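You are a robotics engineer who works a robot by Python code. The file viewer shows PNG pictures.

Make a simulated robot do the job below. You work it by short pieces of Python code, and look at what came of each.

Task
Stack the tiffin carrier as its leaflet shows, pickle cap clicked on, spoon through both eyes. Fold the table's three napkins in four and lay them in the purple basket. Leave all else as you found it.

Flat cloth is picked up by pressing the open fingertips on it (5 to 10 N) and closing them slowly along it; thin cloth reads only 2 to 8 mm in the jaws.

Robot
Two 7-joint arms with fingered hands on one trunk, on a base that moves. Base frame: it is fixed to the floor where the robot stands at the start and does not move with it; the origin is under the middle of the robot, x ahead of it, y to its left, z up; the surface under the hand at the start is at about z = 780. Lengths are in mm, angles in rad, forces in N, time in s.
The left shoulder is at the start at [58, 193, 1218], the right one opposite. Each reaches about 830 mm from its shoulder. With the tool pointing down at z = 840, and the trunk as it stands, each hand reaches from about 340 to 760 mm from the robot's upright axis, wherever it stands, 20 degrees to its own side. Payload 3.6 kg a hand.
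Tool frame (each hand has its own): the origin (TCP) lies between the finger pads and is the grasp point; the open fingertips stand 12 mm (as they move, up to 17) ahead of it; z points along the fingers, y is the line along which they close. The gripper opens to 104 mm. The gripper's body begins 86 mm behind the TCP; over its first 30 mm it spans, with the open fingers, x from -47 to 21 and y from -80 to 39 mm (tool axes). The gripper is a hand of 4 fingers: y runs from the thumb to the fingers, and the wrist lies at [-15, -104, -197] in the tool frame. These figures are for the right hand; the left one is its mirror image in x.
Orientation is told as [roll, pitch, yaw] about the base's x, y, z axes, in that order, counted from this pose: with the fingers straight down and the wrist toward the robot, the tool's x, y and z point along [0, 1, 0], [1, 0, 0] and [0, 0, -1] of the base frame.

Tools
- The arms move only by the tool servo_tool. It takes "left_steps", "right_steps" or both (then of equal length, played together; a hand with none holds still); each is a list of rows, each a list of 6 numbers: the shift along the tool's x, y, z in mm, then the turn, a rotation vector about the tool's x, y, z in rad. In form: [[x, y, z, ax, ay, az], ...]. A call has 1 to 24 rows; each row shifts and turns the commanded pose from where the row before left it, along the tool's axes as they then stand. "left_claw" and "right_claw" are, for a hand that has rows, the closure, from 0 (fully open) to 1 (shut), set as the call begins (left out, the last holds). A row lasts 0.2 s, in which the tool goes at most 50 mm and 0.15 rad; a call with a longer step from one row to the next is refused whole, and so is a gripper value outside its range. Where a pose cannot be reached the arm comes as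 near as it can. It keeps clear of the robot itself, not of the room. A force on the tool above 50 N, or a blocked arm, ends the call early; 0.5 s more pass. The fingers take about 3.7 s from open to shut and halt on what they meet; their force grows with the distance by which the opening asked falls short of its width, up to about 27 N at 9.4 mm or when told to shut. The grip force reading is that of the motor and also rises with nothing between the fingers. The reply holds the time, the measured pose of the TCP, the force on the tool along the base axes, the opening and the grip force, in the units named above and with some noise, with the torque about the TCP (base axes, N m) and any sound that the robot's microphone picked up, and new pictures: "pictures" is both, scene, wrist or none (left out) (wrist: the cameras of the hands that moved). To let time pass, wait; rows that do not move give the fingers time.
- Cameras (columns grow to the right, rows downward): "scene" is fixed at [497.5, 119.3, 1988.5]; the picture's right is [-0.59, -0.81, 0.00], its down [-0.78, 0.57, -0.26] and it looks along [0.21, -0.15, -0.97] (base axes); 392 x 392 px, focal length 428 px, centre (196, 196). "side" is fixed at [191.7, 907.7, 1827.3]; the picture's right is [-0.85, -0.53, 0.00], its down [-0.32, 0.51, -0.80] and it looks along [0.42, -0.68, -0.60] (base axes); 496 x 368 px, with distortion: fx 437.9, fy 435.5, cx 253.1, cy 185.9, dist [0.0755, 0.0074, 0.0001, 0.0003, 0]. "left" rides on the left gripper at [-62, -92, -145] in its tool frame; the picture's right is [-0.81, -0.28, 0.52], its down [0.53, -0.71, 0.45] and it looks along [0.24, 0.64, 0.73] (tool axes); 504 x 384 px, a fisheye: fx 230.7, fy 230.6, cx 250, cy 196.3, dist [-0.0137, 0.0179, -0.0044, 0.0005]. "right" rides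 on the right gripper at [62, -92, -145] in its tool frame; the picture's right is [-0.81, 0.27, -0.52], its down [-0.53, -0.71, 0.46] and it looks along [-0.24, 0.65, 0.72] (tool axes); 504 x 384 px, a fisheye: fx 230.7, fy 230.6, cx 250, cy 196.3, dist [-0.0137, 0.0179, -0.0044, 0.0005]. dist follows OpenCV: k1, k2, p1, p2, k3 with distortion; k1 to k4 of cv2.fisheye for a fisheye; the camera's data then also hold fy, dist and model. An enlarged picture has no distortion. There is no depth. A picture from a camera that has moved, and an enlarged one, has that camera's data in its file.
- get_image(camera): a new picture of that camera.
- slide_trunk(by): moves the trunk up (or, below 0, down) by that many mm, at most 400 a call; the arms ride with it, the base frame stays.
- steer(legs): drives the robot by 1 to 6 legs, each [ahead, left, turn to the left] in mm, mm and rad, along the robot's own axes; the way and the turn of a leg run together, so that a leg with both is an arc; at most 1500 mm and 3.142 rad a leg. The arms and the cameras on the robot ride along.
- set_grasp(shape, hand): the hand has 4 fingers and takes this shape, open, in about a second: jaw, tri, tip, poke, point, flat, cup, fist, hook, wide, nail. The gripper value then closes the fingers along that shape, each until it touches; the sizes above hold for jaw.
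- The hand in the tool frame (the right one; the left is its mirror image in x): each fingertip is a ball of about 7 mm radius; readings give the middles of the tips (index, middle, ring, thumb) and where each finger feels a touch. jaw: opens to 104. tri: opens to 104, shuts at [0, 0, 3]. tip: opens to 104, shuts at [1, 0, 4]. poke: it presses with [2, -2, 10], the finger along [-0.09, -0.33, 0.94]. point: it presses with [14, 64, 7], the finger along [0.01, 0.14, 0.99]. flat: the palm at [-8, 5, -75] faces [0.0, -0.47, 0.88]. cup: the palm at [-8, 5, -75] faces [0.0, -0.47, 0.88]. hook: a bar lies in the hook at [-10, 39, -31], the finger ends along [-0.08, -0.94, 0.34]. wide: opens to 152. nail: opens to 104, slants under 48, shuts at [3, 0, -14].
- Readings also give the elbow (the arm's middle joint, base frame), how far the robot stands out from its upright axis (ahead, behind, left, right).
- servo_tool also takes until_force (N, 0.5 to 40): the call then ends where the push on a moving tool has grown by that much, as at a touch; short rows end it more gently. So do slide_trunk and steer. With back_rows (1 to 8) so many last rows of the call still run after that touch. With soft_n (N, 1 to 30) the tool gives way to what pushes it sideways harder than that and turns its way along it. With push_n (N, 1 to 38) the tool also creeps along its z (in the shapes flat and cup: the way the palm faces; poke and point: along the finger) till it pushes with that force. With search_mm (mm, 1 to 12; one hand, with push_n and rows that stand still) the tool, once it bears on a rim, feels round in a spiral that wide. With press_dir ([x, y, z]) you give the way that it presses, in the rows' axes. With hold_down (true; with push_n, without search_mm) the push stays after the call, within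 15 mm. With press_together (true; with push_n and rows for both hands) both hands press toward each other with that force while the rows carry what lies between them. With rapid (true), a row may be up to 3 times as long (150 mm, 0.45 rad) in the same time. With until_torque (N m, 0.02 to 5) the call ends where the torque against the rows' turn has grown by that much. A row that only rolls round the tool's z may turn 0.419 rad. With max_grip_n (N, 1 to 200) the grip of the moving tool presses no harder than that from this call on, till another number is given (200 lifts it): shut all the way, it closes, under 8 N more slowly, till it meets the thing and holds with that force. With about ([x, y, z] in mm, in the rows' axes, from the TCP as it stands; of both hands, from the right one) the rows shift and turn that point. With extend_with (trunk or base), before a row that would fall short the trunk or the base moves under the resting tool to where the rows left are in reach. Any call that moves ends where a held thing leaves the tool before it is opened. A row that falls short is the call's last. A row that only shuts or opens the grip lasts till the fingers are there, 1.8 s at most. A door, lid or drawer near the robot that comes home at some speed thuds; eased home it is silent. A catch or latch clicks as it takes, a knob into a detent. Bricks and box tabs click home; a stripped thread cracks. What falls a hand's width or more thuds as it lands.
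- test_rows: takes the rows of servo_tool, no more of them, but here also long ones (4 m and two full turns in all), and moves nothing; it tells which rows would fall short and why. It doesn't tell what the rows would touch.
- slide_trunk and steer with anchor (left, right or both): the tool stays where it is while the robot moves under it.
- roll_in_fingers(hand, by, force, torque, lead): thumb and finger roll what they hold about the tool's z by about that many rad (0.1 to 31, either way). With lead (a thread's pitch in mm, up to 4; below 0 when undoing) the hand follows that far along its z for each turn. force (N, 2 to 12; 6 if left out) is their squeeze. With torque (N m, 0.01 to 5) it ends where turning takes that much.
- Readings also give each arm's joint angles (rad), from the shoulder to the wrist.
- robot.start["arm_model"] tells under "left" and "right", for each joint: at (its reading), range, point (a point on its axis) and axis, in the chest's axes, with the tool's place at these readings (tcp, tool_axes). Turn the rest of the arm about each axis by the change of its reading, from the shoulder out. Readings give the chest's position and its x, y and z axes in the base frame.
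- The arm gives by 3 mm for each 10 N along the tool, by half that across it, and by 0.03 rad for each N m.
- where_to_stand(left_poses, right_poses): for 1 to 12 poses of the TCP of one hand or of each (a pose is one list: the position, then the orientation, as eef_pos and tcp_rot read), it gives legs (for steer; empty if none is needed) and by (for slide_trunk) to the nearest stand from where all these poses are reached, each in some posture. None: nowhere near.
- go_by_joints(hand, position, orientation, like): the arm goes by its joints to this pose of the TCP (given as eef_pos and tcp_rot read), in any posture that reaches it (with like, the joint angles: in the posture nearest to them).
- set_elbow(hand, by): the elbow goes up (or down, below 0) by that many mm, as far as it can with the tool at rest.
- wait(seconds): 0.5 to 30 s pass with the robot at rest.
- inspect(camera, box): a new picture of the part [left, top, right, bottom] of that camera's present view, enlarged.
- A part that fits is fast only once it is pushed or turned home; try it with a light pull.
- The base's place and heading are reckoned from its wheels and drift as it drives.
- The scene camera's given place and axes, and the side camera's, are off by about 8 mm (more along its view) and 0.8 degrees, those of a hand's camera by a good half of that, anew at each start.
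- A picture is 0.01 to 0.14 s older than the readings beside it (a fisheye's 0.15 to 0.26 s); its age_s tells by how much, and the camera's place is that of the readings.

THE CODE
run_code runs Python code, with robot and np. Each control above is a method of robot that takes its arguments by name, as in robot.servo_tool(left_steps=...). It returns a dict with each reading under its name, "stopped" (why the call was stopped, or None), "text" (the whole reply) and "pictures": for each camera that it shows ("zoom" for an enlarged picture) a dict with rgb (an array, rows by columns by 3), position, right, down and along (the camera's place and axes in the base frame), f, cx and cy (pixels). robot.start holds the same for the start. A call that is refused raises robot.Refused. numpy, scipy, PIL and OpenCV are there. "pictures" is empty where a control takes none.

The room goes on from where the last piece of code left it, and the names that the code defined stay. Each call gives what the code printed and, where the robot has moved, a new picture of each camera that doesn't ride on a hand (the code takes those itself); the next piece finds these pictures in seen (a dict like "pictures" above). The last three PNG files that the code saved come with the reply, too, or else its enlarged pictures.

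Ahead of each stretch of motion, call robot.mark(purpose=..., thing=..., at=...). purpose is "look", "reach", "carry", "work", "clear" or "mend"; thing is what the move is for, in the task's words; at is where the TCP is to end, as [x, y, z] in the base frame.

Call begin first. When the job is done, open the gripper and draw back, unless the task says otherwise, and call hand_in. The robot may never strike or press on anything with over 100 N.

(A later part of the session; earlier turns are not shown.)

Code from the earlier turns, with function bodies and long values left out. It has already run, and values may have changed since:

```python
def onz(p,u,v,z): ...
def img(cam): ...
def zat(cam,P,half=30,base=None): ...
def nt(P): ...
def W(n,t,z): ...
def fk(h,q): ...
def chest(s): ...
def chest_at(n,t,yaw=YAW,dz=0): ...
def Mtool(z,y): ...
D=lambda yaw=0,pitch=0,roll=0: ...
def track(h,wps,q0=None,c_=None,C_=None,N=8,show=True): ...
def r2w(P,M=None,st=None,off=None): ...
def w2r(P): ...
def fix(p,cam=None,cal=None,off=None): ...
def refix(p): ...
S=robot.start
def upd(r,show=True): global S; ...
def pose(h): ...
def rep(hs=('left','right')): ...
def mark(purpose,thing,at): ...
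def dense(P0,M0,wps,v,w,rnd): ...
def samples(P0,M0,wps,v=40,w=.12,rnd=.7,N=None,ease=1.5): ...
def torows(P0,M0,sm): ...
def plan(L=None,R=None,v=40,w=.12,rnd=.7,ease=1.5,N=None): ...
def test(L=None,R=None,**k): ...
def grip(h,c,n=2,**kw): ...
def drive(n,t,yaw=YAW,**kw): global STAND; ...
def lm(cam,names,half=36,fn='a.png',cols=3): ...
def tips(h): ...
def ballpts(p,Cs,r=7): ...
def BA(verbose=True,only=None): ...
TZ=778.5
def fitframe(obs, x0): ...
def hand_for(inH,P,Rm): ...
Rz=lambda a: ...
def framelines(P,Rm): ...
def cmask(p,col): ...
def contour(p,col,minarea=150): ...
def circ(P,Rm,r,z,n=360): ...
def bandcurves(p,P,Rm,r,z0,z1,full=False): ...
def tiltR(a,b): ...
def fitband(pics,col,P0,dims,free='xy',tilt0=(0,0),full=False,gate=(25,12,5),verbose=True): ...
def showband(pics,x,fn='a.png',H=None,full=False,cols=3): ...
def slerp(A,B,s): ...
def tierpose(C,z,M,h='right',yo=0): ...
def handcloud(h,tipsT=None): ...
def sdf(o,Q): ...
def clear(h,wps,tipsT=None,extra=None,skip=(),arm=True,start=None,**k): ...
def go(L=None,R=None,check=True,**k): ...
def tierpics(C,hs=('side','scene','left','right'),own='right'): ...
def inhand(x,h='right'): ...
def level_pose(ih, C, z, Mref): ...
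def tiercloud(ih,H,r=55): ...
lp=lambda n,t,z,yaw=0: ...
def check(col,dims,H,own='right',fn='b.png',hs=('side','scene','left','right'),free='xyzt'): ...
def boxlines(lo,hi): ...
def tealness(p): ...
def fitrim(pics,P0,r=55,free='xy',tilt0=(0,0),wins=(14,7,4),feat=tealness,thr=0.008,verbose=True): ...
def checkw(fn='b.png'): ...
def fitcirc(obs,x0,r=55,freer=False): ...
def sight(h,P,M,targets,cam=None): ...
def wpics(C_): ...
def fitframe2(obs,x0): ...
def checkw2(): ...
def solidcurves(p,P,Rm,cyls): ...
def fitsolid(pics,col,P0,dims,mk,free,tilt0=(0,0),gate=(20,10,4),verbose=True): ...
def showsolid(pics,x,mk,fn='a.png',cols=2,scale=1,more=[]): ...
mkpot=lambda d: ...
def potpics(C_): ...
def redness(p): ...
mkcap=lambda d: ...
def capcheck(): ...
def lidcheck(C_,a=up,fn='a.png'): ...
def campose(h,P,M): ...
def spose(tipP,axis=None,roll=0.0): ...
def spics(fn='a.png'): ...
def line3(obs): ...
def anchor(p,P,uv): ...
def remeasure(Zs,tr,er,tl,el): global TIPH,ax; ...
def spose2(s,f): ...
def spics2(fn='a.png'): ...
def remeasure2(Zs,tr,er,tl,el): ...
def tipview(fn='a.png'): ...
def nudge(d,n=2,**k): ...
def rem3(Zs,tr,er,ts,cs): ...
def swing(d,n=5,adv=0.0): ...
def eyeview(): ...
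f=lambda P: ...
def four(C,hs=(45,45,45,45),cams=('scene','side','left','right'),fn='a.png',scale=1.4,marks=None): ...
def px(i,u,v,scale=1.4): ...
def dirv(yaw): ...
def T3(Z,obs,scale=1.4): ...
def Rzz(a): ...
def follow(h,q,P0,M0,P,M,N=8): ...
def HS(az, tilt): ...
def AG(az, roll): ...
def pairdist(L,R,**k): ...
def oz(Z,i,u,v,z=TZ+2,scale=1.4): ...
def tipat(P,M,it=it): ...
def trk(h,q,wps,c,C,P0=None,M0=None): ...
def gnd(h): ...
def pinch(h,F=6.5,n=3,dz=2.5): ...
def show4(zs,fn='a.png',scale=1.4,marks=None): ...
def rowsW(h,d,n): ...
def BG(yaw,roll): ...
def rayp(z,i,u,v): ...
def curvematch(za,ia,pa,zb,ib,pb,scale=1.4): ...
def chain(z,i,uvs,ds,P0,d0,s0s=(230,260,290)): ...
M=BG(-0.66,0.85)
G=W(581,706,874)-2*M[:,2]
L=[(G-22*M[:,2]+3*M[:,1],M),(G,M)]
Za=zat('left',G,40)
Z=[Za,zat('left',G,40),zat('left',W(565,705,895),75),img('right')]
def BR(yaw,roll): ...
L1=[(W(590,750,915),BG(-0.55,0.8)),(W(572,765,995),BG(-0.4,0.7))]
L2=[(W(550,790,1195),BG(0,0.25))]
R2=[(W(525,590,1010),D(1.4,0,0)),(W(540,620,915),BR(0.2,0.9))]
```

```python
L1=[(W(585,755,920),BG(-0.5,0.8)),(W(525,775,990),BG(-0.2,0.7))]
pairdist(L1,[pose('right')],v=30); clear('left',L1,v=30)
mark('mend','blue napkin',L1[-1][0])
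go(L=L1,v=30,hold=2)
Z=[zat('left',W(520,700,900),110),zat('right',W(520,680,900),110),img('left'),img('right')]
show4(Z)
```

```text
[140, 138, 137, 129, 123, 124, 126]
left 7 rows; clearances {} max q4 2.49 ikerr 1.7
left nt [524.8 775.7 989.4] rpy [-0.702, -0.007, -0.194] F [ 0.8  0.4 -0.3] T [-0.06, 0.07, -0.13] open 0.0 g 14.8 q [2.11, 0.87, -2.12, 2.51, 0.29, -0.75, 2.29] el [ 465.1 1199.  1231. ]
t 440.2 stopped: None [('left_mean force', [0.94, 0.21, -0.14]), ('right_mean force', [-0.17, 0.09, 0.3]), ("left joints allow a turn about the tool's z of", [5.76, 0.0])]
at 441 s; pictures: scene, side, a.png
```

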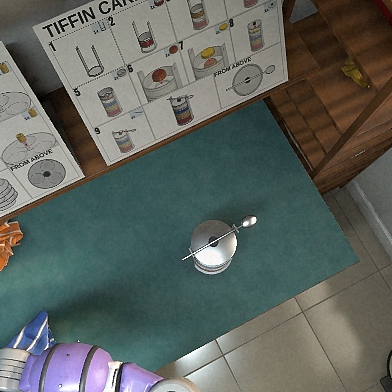

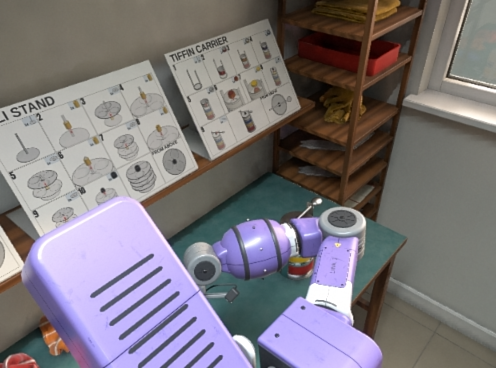

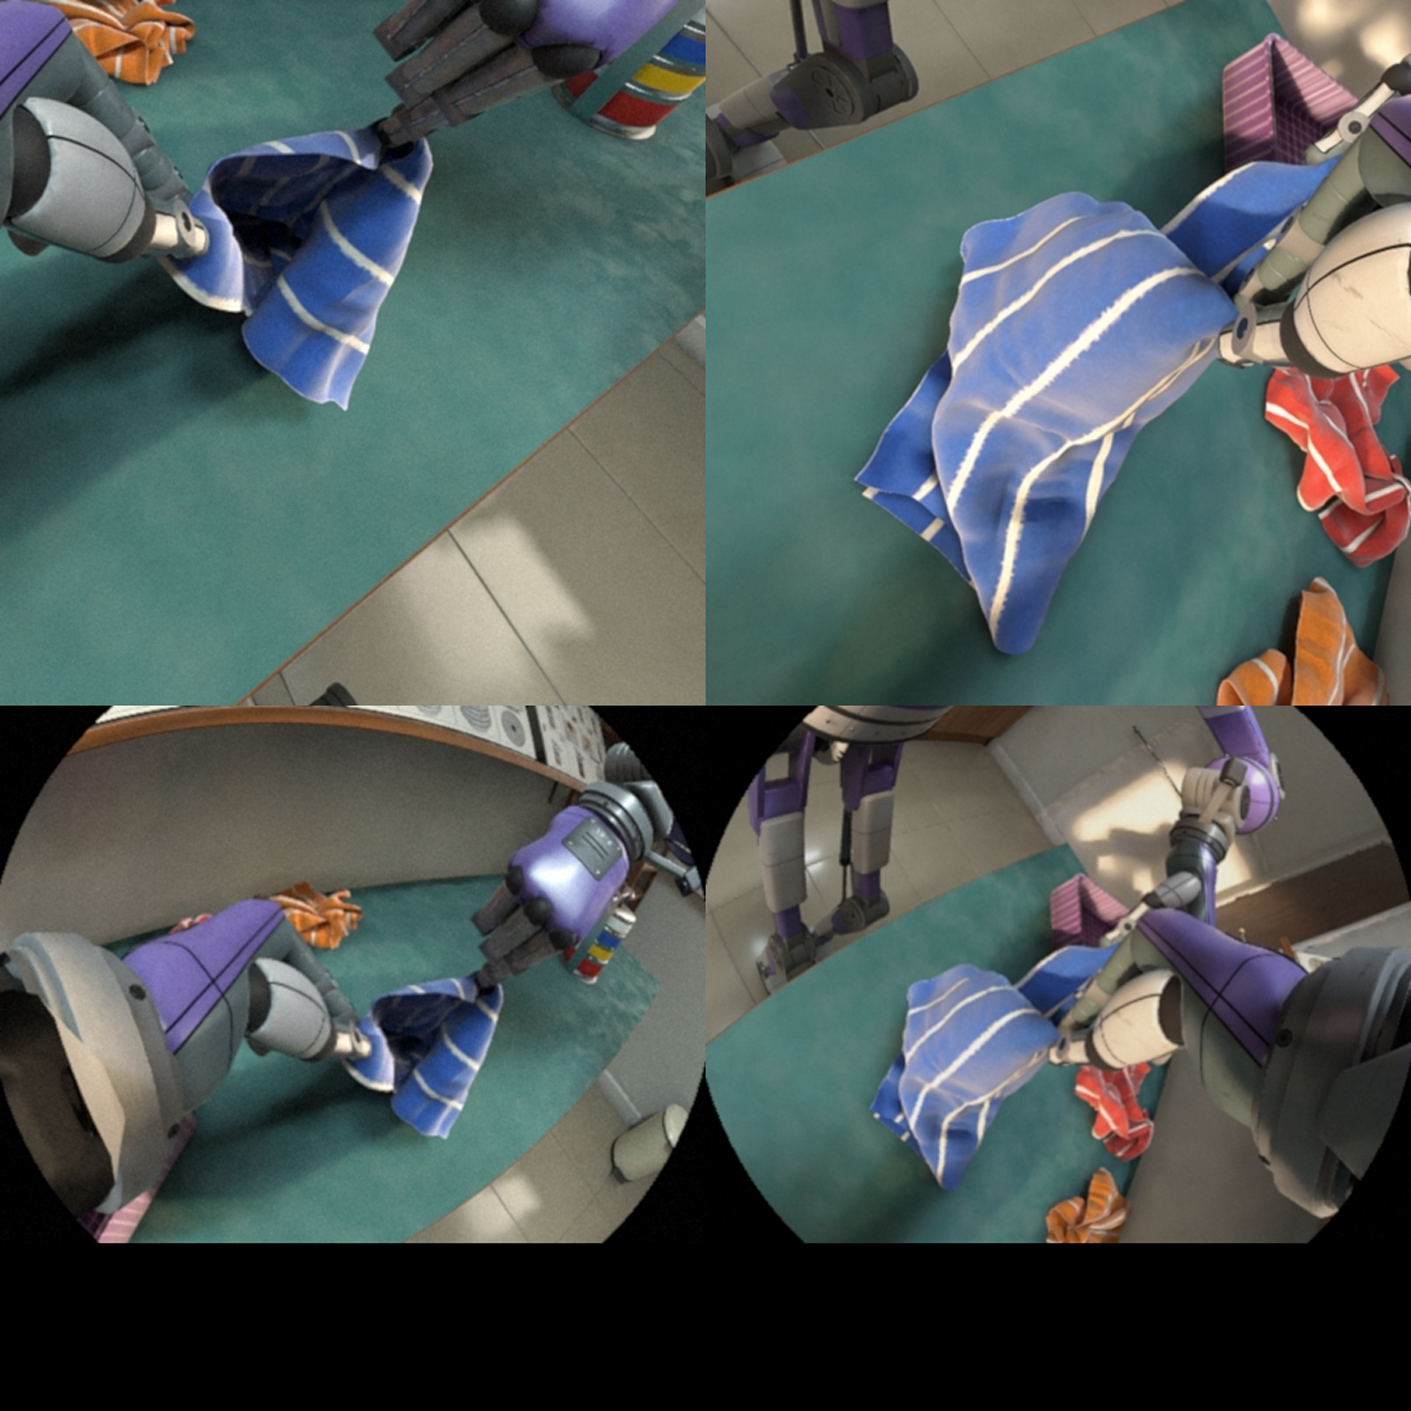

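```python
L2=[(W(560,780,1060),BG(-0.1,0.5)),(W(560,785,1200),BG(0,0.25))]
R2=[(W(528,600,1015),D(1.5,0,-0.05)),(W(540,610,915),BR(0.2,0.9))]
clear('left',L2); clear('right',R2); test(L2,R2)
mark('mend','blue napkin',L2[-1][0])
upd(robot.servo_tool(right_steps=[[0]*6],right_claw=1-60/104),False)
go(L2,R2,hold=2)
upd(robot.wait(seconds=1.5),False)
Z=[zat('left',W(560,785,930),70),zat('right',W(560,785,950),110),img('left'),img('right')]
show4(Z)
```

```text
left 7 rows; clearances {} max q4 2.49 ikerr 3.9
right 19 rows; clearances {} max q4 2.29 ikerr 0.0
19 rows every row is in reach
left fingertips at the last pose, as now bent (base frame): [[684.0, 680.0, 1197.0], [682.0, 707.0, 1255.0], [683.0, 724.0, 1258.0], [673.0, 685.0, 1196.0]]
right fingertips at the last pose, as now bent (base frame): [[639.0, 520.0, 913.0], [630.0, 464.0, 945.0], [629.0, 448.0, 937.0], [626.0, 518.0, 912.0]]
left nt [ 560.3  784.5 1200.1] rpy [-0.25, 0.007, -0.006] F [ 0.4 -0.  -0.3] T [-0.01, 0.04, -0.03] open 0.0 g 15.1 q [2.67, 0.61, -1.62, 2.23, 1.56, -1.33, 1.77] el [ 454.8 1132.7 1387. ]
right nt [540.5 609.4 914.7] rpy [0.895, -0.004, 0.195] F [-0.1  0.3  0.7] T [-0.11, 0.04, -0.03] open 63.0 g 0.0 q [1.46, 1.48, -1.71, 2.09, 2.74, -0.24, -0.6] el [ 272.   287.9 1184. ]
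t 446.2 stopped: None [('left_mean force', [0.33, -0.11, -0.13]), ('right_mean force', [-0.03, 0.17, 0.53]), ("left joints allow a turn about the tool's z of", [4.189, -0.524]), ("right joints allow a turn about the tool's z of", [0.0, 0.0])]
at 448 s; pictures: scene, side, a.png
```

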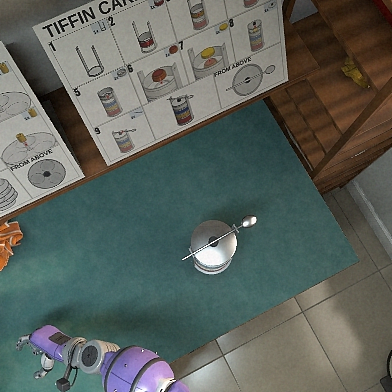

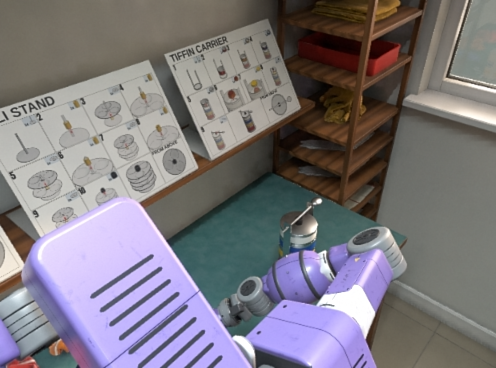

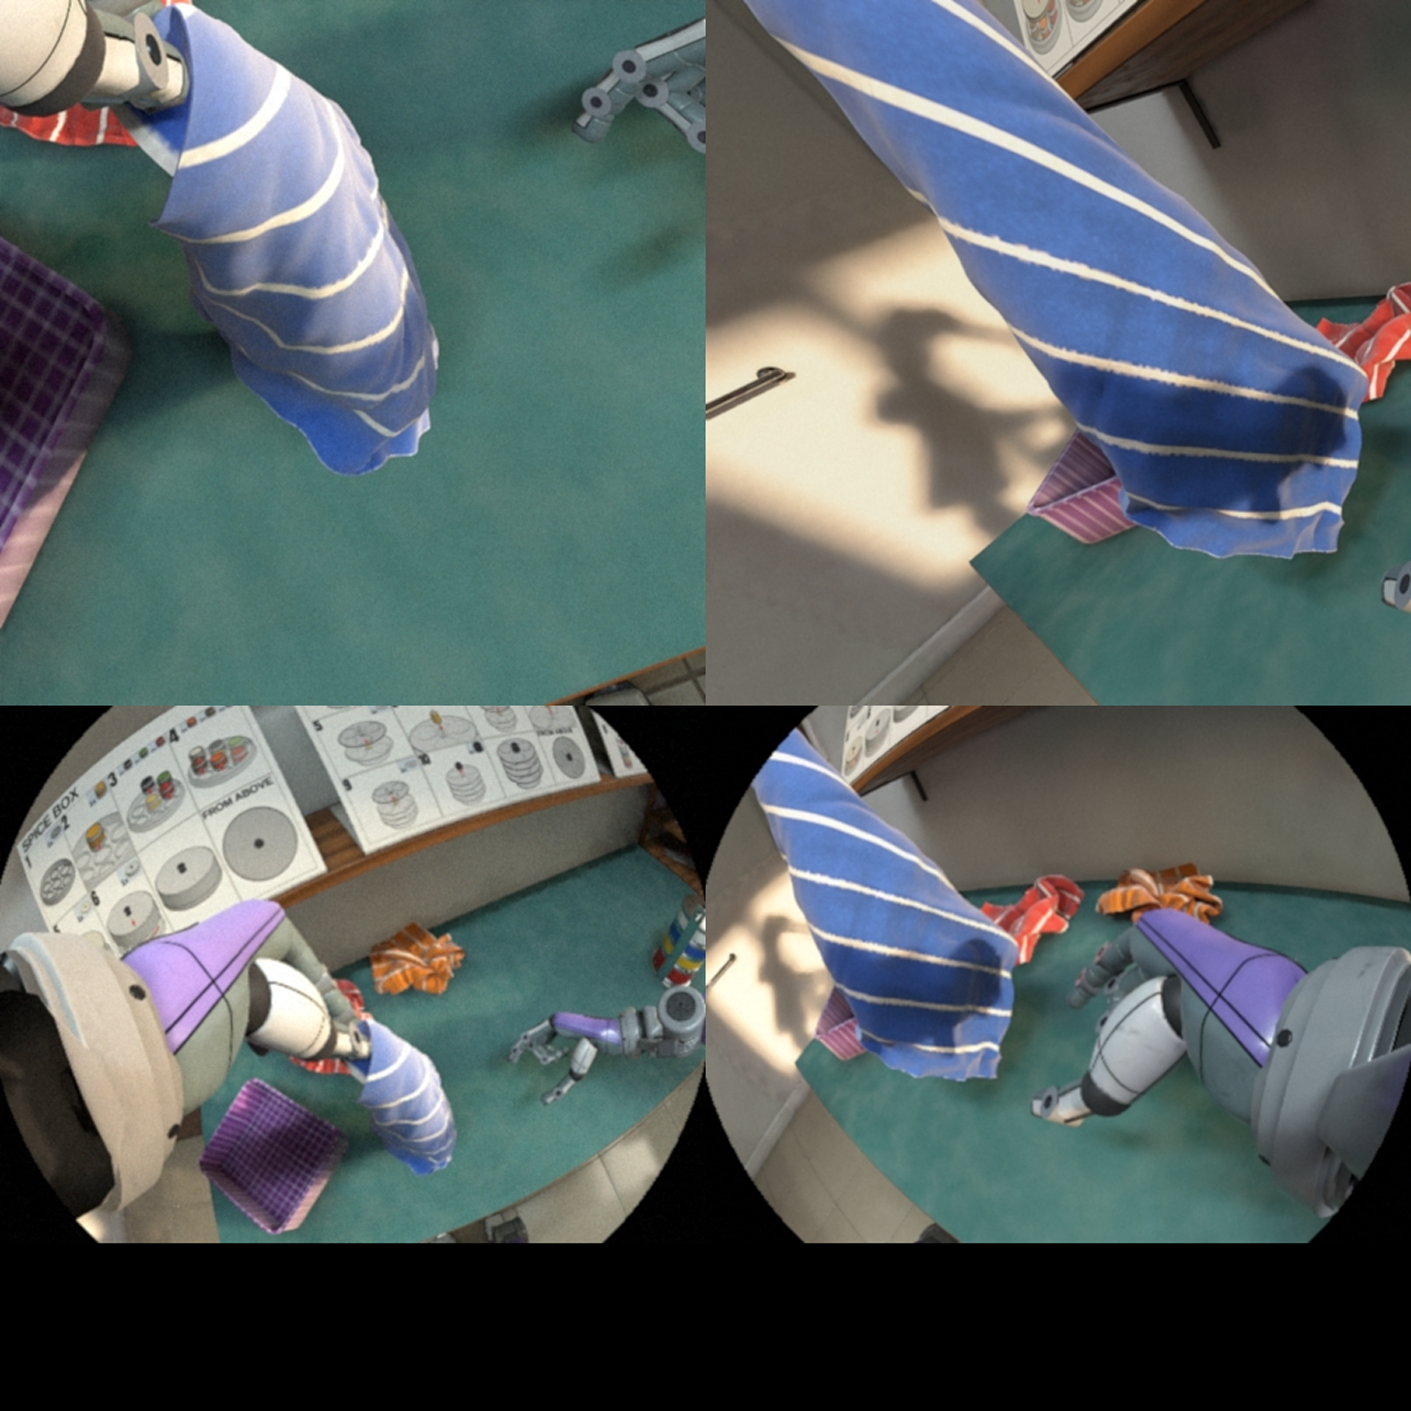

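```python
Z=[zat('left',W(530,790,900),35),zat('right',W(520,780,900),55),zat('left',W(600,1058,820),70),zat('left',W(560,785,1150),50)]
show4(Z)
```

```text
at 448 s; pictures: a.png
```

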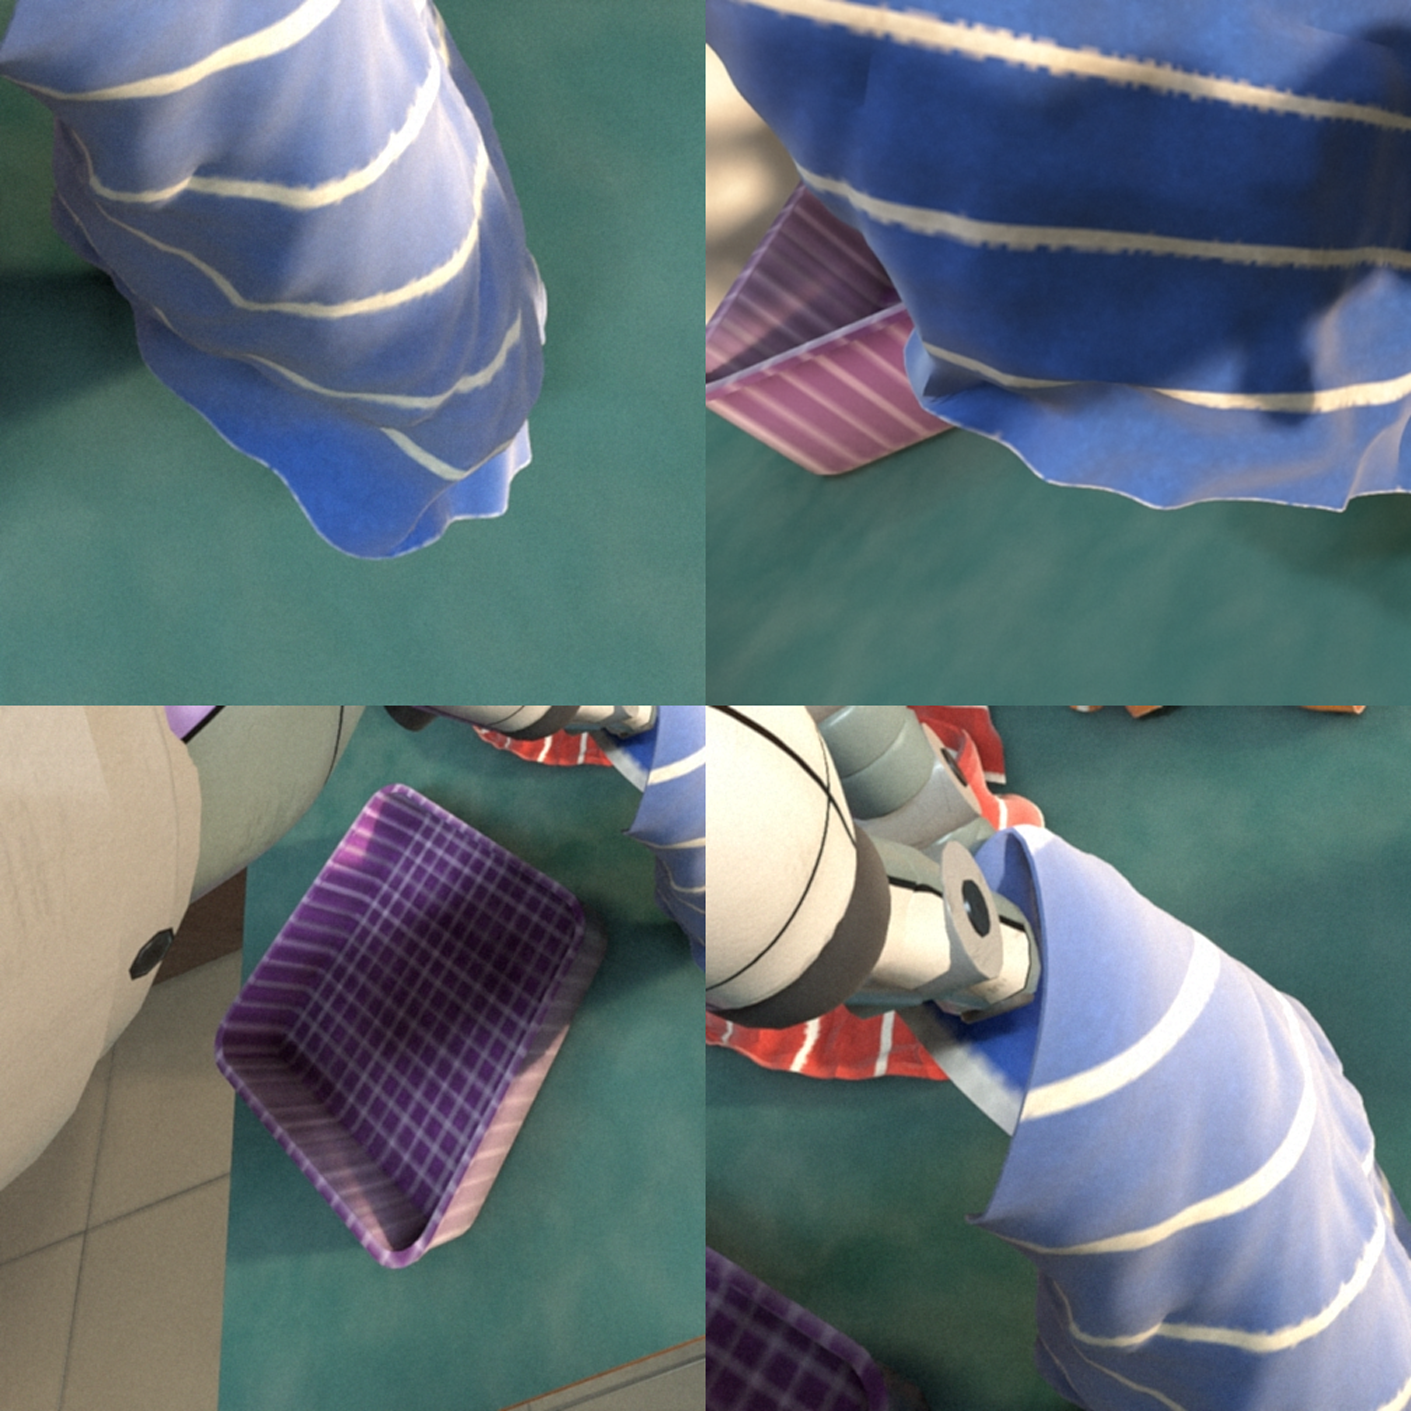

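```python
Zb=Z[2]
for nm,uv in [('far',(392,785)),('right',(588,912)),('near',(403,1266)),('left',(217,1050))]: print(nm,nt(onz(Zb,*px(2,*uv),848)).round())
for nm,uv in [('floor left',(292,1050)),('floor far',(432,822))]: print(nm,nt(onz(Zb,*px(2,*uv),782)).round())
for nm,uv in [('out right',(603,945)),('out near',(462,1235)),('table left',(246,880)),('table left',(222,1380))]: print(nm,nt(onz(Zb,*px(2,*uv),TZ)).round())
L=[(W(555,785,1205),D(-1.5,0,-0.1)),(W(550,785,1205),D(-3.0,0,0.1))]
clear('left',L,w=.14); test(L=L,w=.14)
```

```text
far [ 752. 1052.  848.]
right [594. 909. 848.]
near [ 450. 1073.  848.]
left [ 604. 1214.  848.]
floor left [ 599. 1199.  782.]
floor far [ 736. 1052.  782.]
out right [585. 923. 778.]
out near [ 452. 1069.  778.]
table left [ 758. 1255.  778.]
table left [ 426. 1253.  778.]
left 24 rows; clearances {} max q4 2.23 ikerr 0.0
24 rows every row is in reach
left fingertips at the last pose, as now bent (base frame): [[666.0, 687.0, 1201.0], [672.0, 683.0, 1265.0], [673.0, 667.0, 1273.0], [677.0, 684.0, 1201.0]]
at 448 s; pictures: scene, side
```

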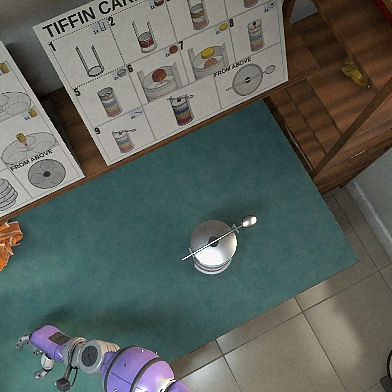

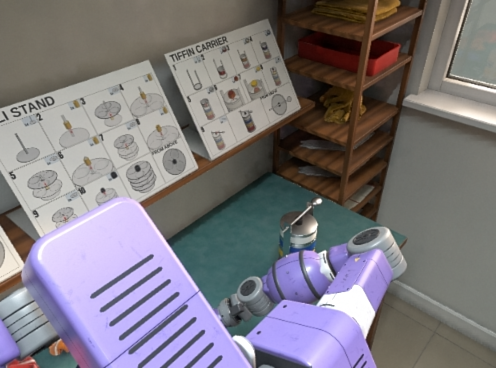

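```python
BC=W(600,1062,782); AZ2=0.73; e2=dirv(AZ2); e1=dirv(AZ2-np.pi/2)
mark('mend','blue napkin',L[-1][0])
go(L=L,w=.14)
upd(robot.wait(seconds=1.5),False)
Z=[zat('left',W(550,785,930),45),zat('right',W(550,785,900),75),img('left'),img('right')]
show4(Z)
```

```text
left nt [ 550.6  784.8 1205.3] rpy [0.096, 0.002, -2.997] F [-0.3 -0.1  0. ] T [0.0, -0.05, 0.0] open 0.0 g 14.8 q [2.16, 0.26, -1.22, 1.39, 2.39, -1.96, -1.55] el [ 542.2 1029.6 1283. ]
t 453.4 stopped: None [("left joints allow a turn about the tool's z of", [1.222, -2.793])]
at 455 s; pictures: scene, side, a.png
```

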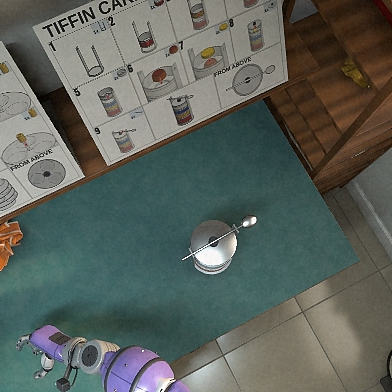

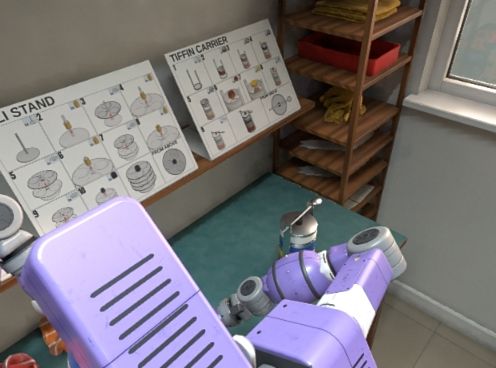

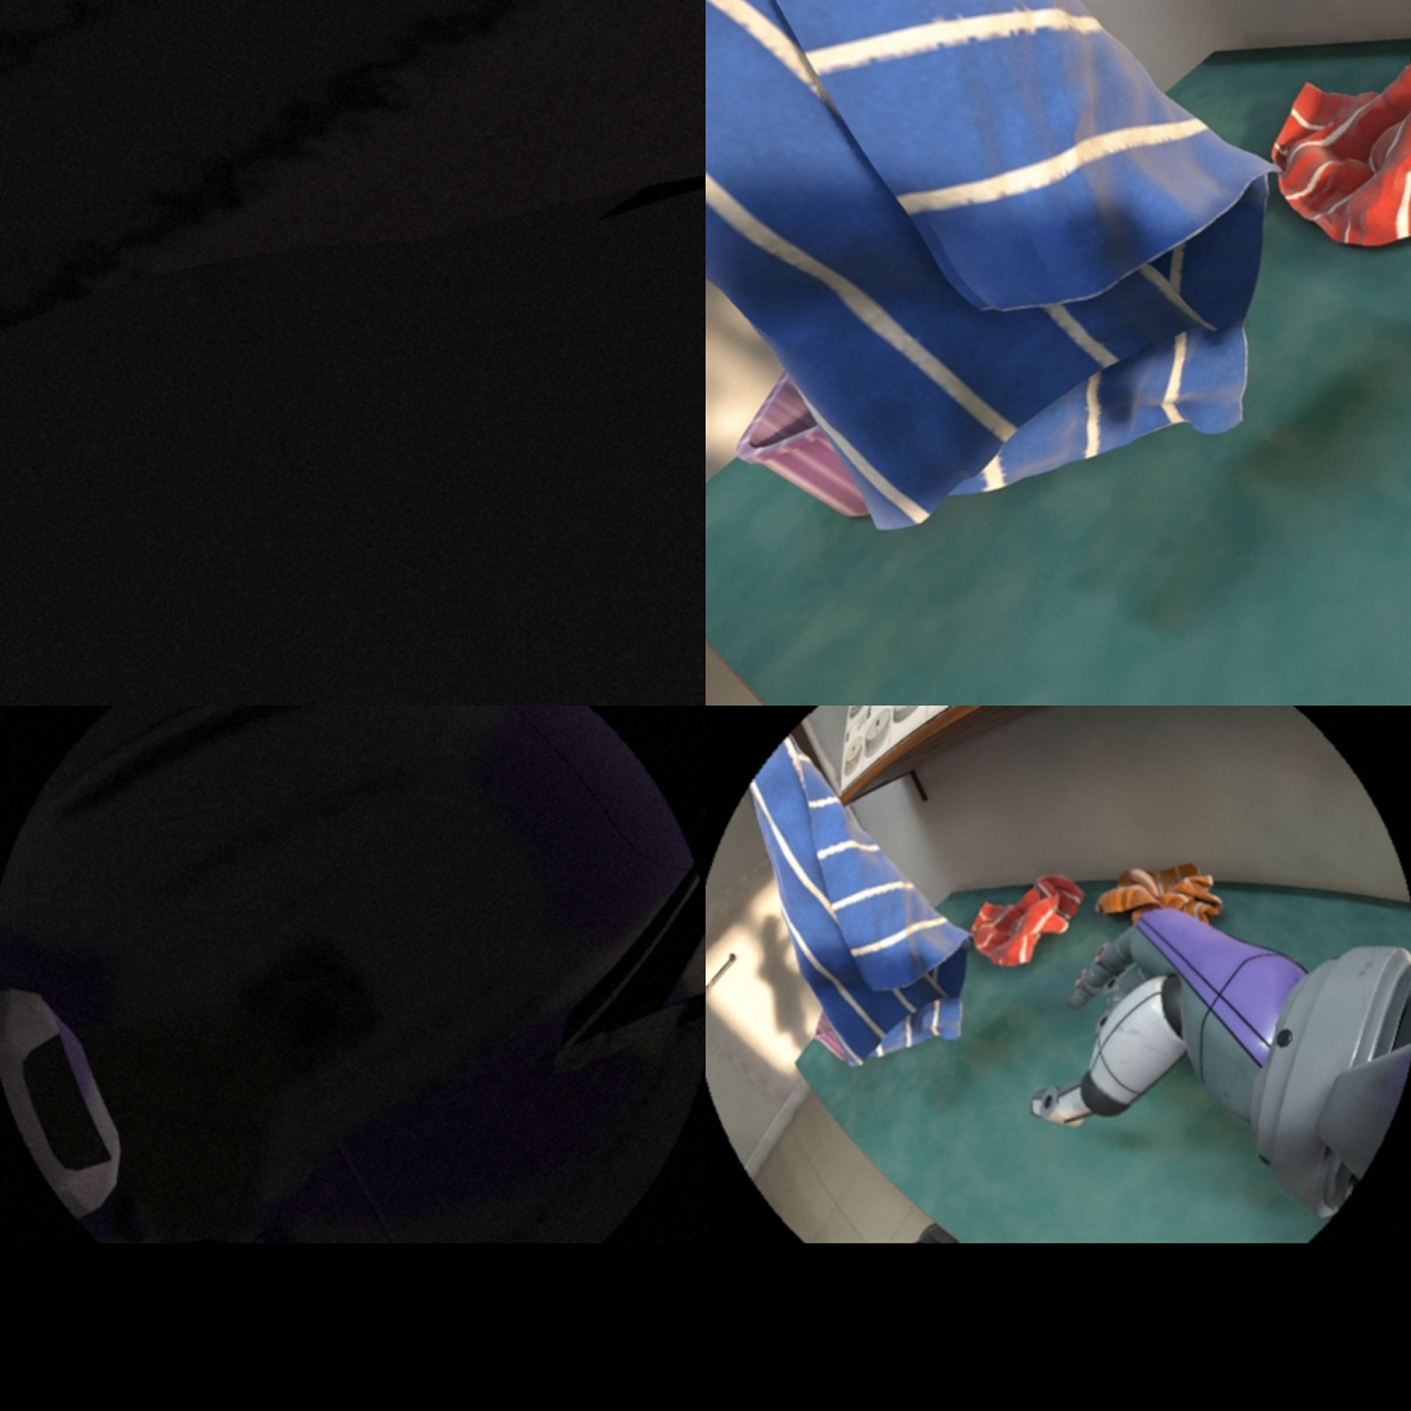

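```python
PL=pose('left')[0]
zr=img('right')
Z=[zat('right',W(550,760,1000),90),zat('right',W(550,760,915),55)]
show4(Z)
print(nt(Z[0]['position']))
```

```text
[ 457.6  519.6 1062.8]
at 456 s; pictures: a.png
```

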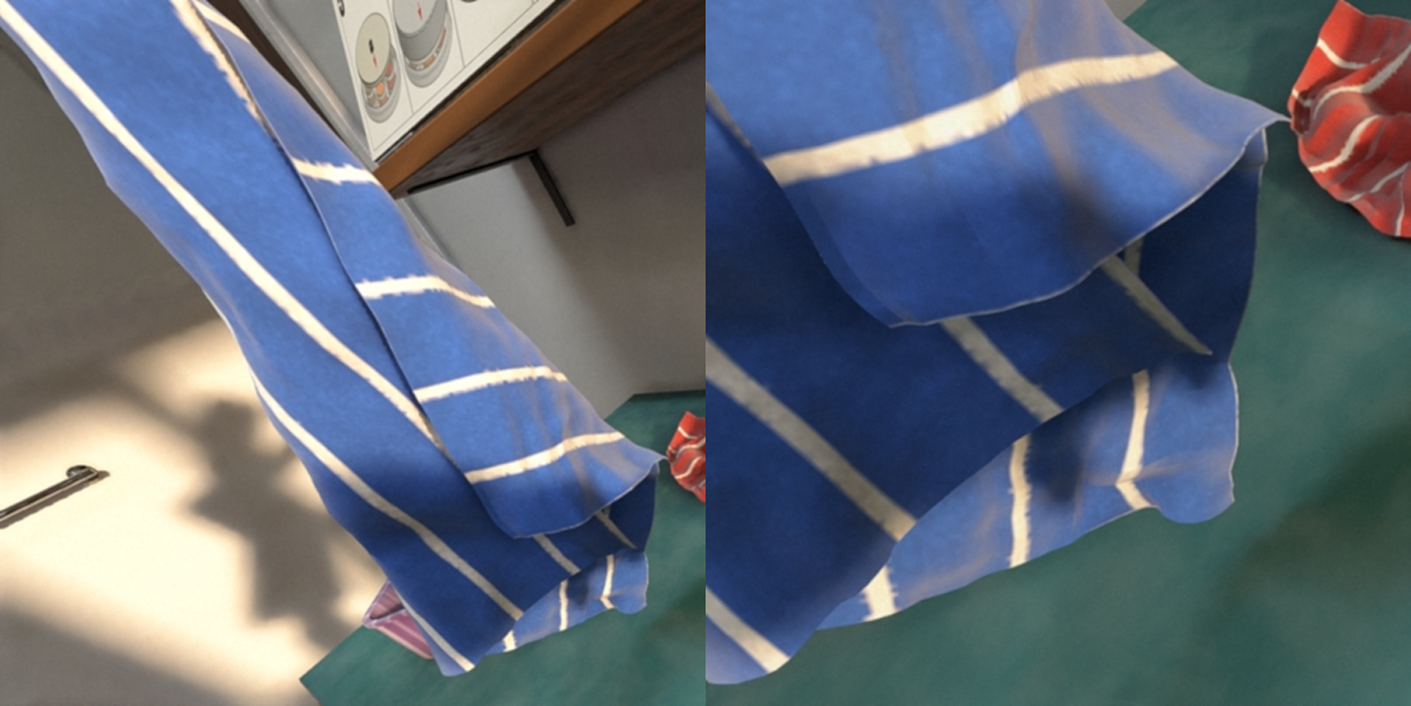

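```python
chain(Z[0],0,[(516,537),(467,479),(417,397),(360,291),(297,165)],[36,39.3,39.3,39.3],PL,[296,261,222,183,144],s0s=(230,290))
for uv in [(516,537),(560,532),(600,512),(665,458)]:
    c,d=rayp(Z[0],0,*uv); print(uv,[ (s,nt(c+d*s).round().tolist(),round(np.linalg.norm(c+d*s-PL))) for s in (240,260,280,300,320)])
```

```text
417.6 [234. 210. 183. 159. 188.] [[512.0, 727.0, 968.0], [511.0, 714.0, 1003.0], [511.0, 693.0, 1037.0], [511.0, 669.0, 1065.0], [528.0, 691.0, 1092.0]]
465.6 [270. 250. 227. 206. 182.] [[520.0, 759.0, 953.0], [521.0, 751.0, 992.0], [524.0, 734.0, 1031.0], [527.0, 713.0, 1066.0], [526.0, 686.0, 1091.0]]
(516, 537) [(240, [513.0, 732.0, 966.0], 249), (260, [518.0, 750.0, 958.0], 253), (280, [522.0, 767.0, 949.0], 258), (300, [527.0, 785.0, 941.0], 265), (320, [531.0, 803.0, 933.0], 274)]
(560, 532) [(240, [526.0, 724.0, 957.0], 257), (260, [532.0, 741.0, 948.0], 262), (280, [538.0, 758.0, 939.0], 268), (300, [543.0, 775.0, 930.0], 276), (320, [549.0, 792.0, 921.0], 284)]
(600, 512) [(240, [544.0, 715.0, 954.0], 261), (260, [552.0, 731.0, 945.0], 266), (280, [559.0, 748.0, 936.0], 272), (300, [566.0, 764.0, 927.0], 280), (320, [573.0, 780.0, 918.0], 289)]
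(665, 458) [(240, [581.0, 697.0, 959.0], 263), (260, [592.0, 712.0, 951.0], 268), (280, [602.0, 727.0, 942.0], 275), (300, [612.0, 742.0, 933.0], 282), (320, [623.0, 756.0, 925.0], 291)]
at 456 s; pictures: none, as the robot has not moved
```

```python
uvs=[(516,537),(467,479),(417,397),(360,291),(297,165),(213,17)]
for s in (250,260,270,280,290,300):
    Q=[]
    for uv in uvs:
        c,d=rayp(Z[0],0,*uv); h=np.hypot(d[0],d[1]); Q.append(c+d/h*s*0.92)
    print(s,[round(np.linalg.norm(Q[k+1]-Q[k]),1) for k in range(5)],nt(Q[0]).round(),nt(Q[-1]).round())
```

```text
250 [np.float64(34.1), np.float64(36.2), np.float64(37.0), np.float64(34.6), np.float64(31.5)] [516. 742. 961.] [ 552.  729. 1129.]
260 [np.float64(35.5), np.float64(37.6), np.float64(38.4), np.float64(36.0), np.float64(32.8)] [518. 751. 957.] [ 556.  738. 1132.]
270 [np.float64(36.8), np.float64(39.1), np.float64(39.9), np.float64(37.3), np.float64(34.0)] [520. 760. 953.] [ 560.  746. 1135.]
280 [np.float64(38.2), np.float64(40.5), np.float64(41.4), np.float64(38.7), np.float64(35.3)] [523. 769. 949.] [ 564.  754. 1137.]
290 [np.float64(39.6), np.float64(42.0), np.float64(42.9), np.float64(40.1), np.float64(36.5)] [525. 778. 945.] [ 567.  763. 1140.]
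300 [np.float64(40.9), np.float64(43.4), np.float64(44.3), np.float64(41.5), np.float64(37.8)] [527. 787. 941.] [ 571.  771. 1143.]
at 456 s; pictures: none, as the robot has not moved
```

```python
L=[(W(575,790,1205),D(-1.2,0,0.05))]
M=BR(-0.45,1.3); R=[(W(580,695,985),M)]
clear('left',L,w=.13); clear('right',R,w=.13); test(L,R,w=.13)
mark('reach','blue napkin',W(610,765,965))
go(L,R,rc=1-44/104,w=.13)
upd(robot.wait(seconds=1.5),False)
Z=[zat('left',W(600,770,950),45),zat('right',W(600,770,980),80),img('left'),img('right')]
show4(Z)
```

```text
left 16 rows; clearances {} max q4 1.98 ikerr 0.0
right 8 rows; clearances {} max q4 2.43 ikerr 0.0
16 rows every row is in reach
left fingertips at the last pose, as now bent (base frame): [[694.0, 683.0, 1201.0], [701.0, 690.0, 1264.0], [715.0, 695.0, 1272.0], [699.0, 693.0, 1201.0]]
right fingertips at the last pose, as now bent (base frame): [[716.0, 575.0, 984.0], [654.0, 556.0, 989.0], [644.0, 548.0, 976.0], [655.0, 617.0, 985.0]]
left nt [ 574.8  789.9 1204.7] rpy [0.049, -0.002, -1.201] F [-0.1 -0.1 -0.2] T [0.0, -0.02, -0.02] open 0.0 g 14.8 q [2.45, 0.69, -1.49, 1.98, 1.91, -1.13, 0.16] el [ 474.1 1152.8 1334. ]
right nt [580.3 696.  985.6] rpy [1.302, -0.004, -0.449] F [-0.2  0.3  0.3] T [-0.04, 0.04, -0.06] open 42.5 g 0.0 q [0.35, 1.08, -0.66, 2.43, 2.64, 0.59, -0.45] el [ 237.3  330.2 1052. ]
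t 459.6 stopped: None [("left joints allow a turn about the tool's z of", [2.793, -1.222]), ("right joints allow a turn about the tool's z of", [0.175, -0.349])]
at 461 s; pictures: scene, side, a.png
```

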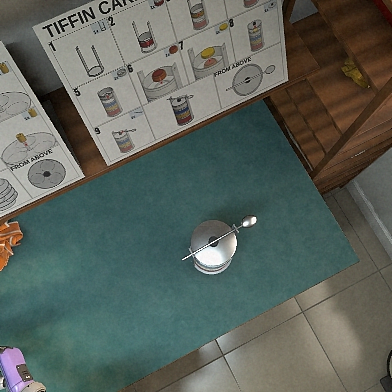

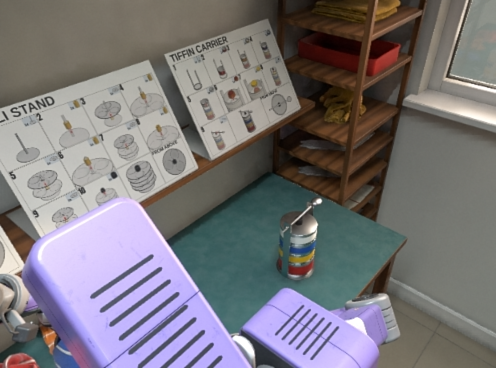

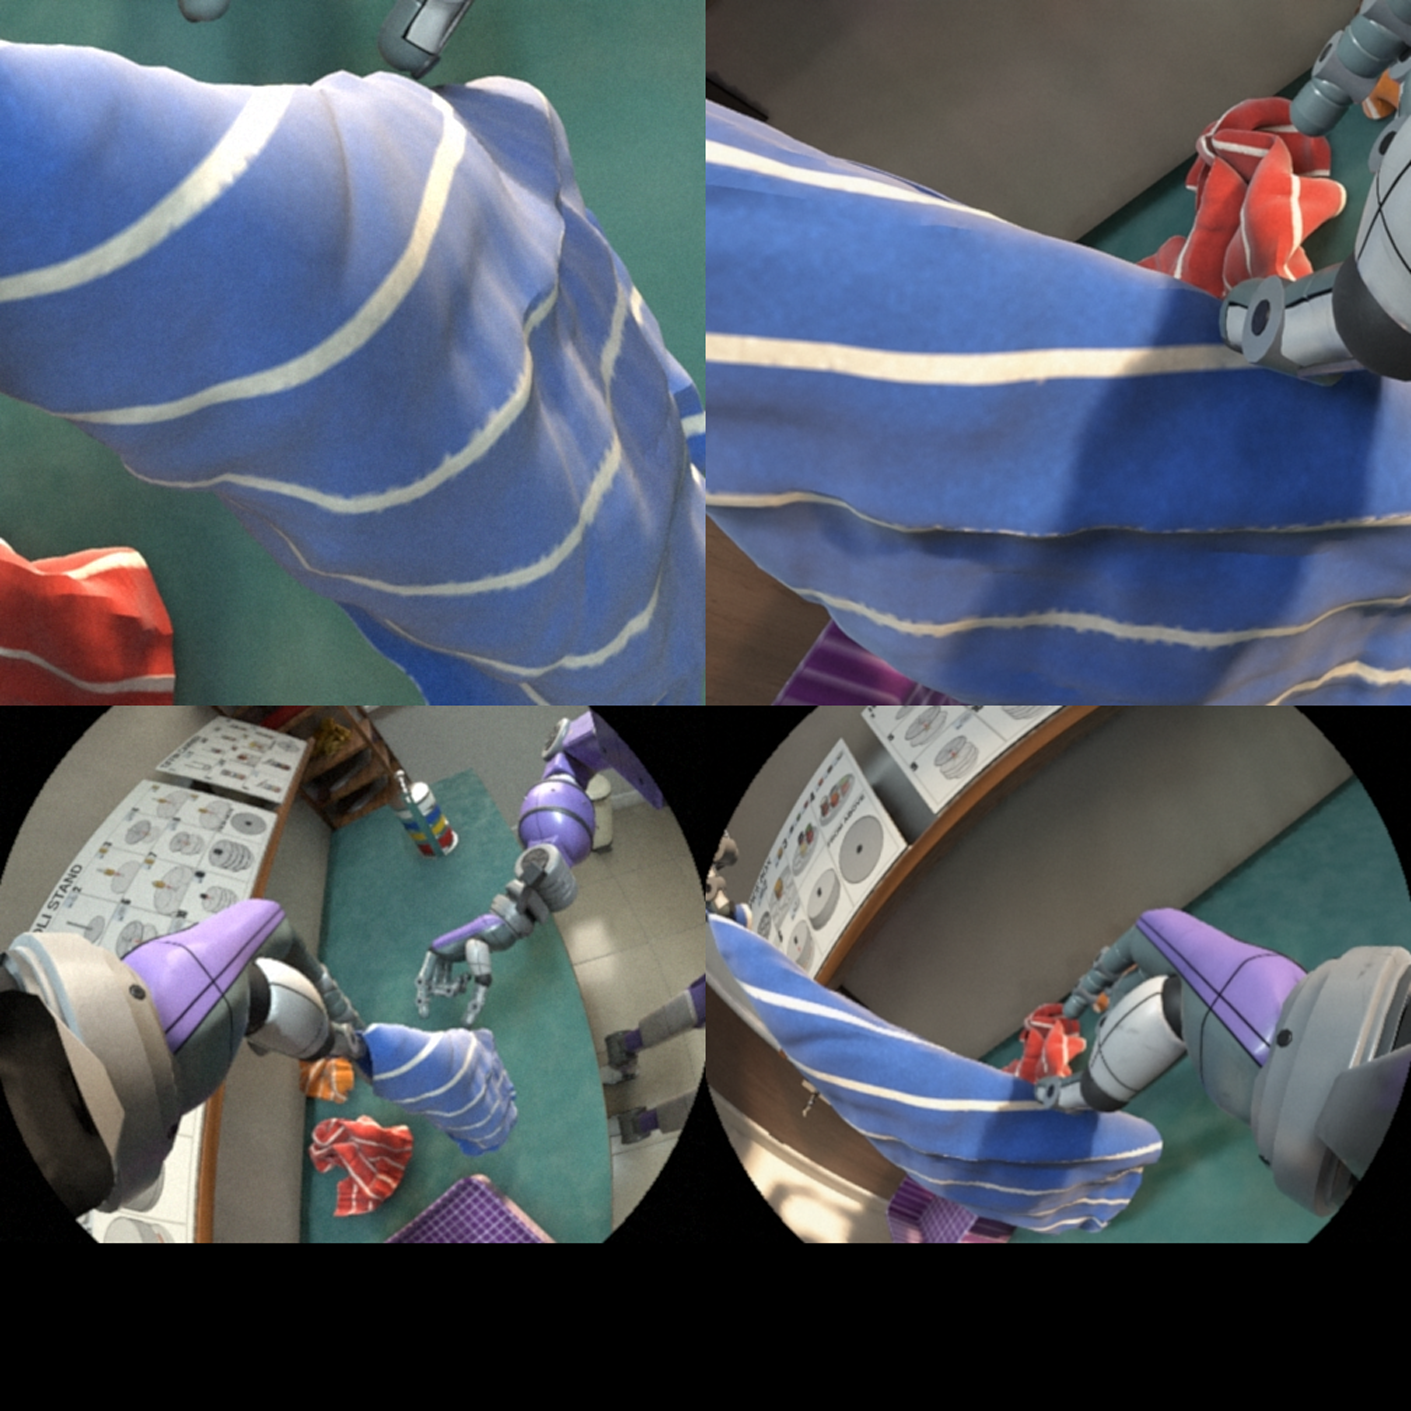

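```python
L=[(W(580,800,1205),D(-2.15,0,0.05))]
clear('left',L,w=.1)
mark('mend','blue napkin',L[-1][0])
go(L=L,w=.1)
upd(robot.wait(seconds=1.5),False)
Z=[zat('left',W(578,757,955),45),zat('right',W(578,757,975),70),img('left'),img('right')]
show4(Z,marks=[W(578,757,955)])
```

```text
left 11 rows; clearances {} max q4 1.97 ikerr 0.0
left nt [ 580.2  800.3 1205.4] rpy [0.05, 0.0, -2.151] F [ 0.2  0.  -0.1] T [-0.02, 0.02, 0.01] open 0.0 g 14.8 q [2.23, 0.52, -1.31, 1.57, 2.31, -1.54, -0.95] el [ 516.4 1106.5 1292. ]
t 463.9 stopped: None [("left joints allow a turn about the tool's z of", [1.745, -2.269])]
at 466 s; pictures: scene, side, a.png
```

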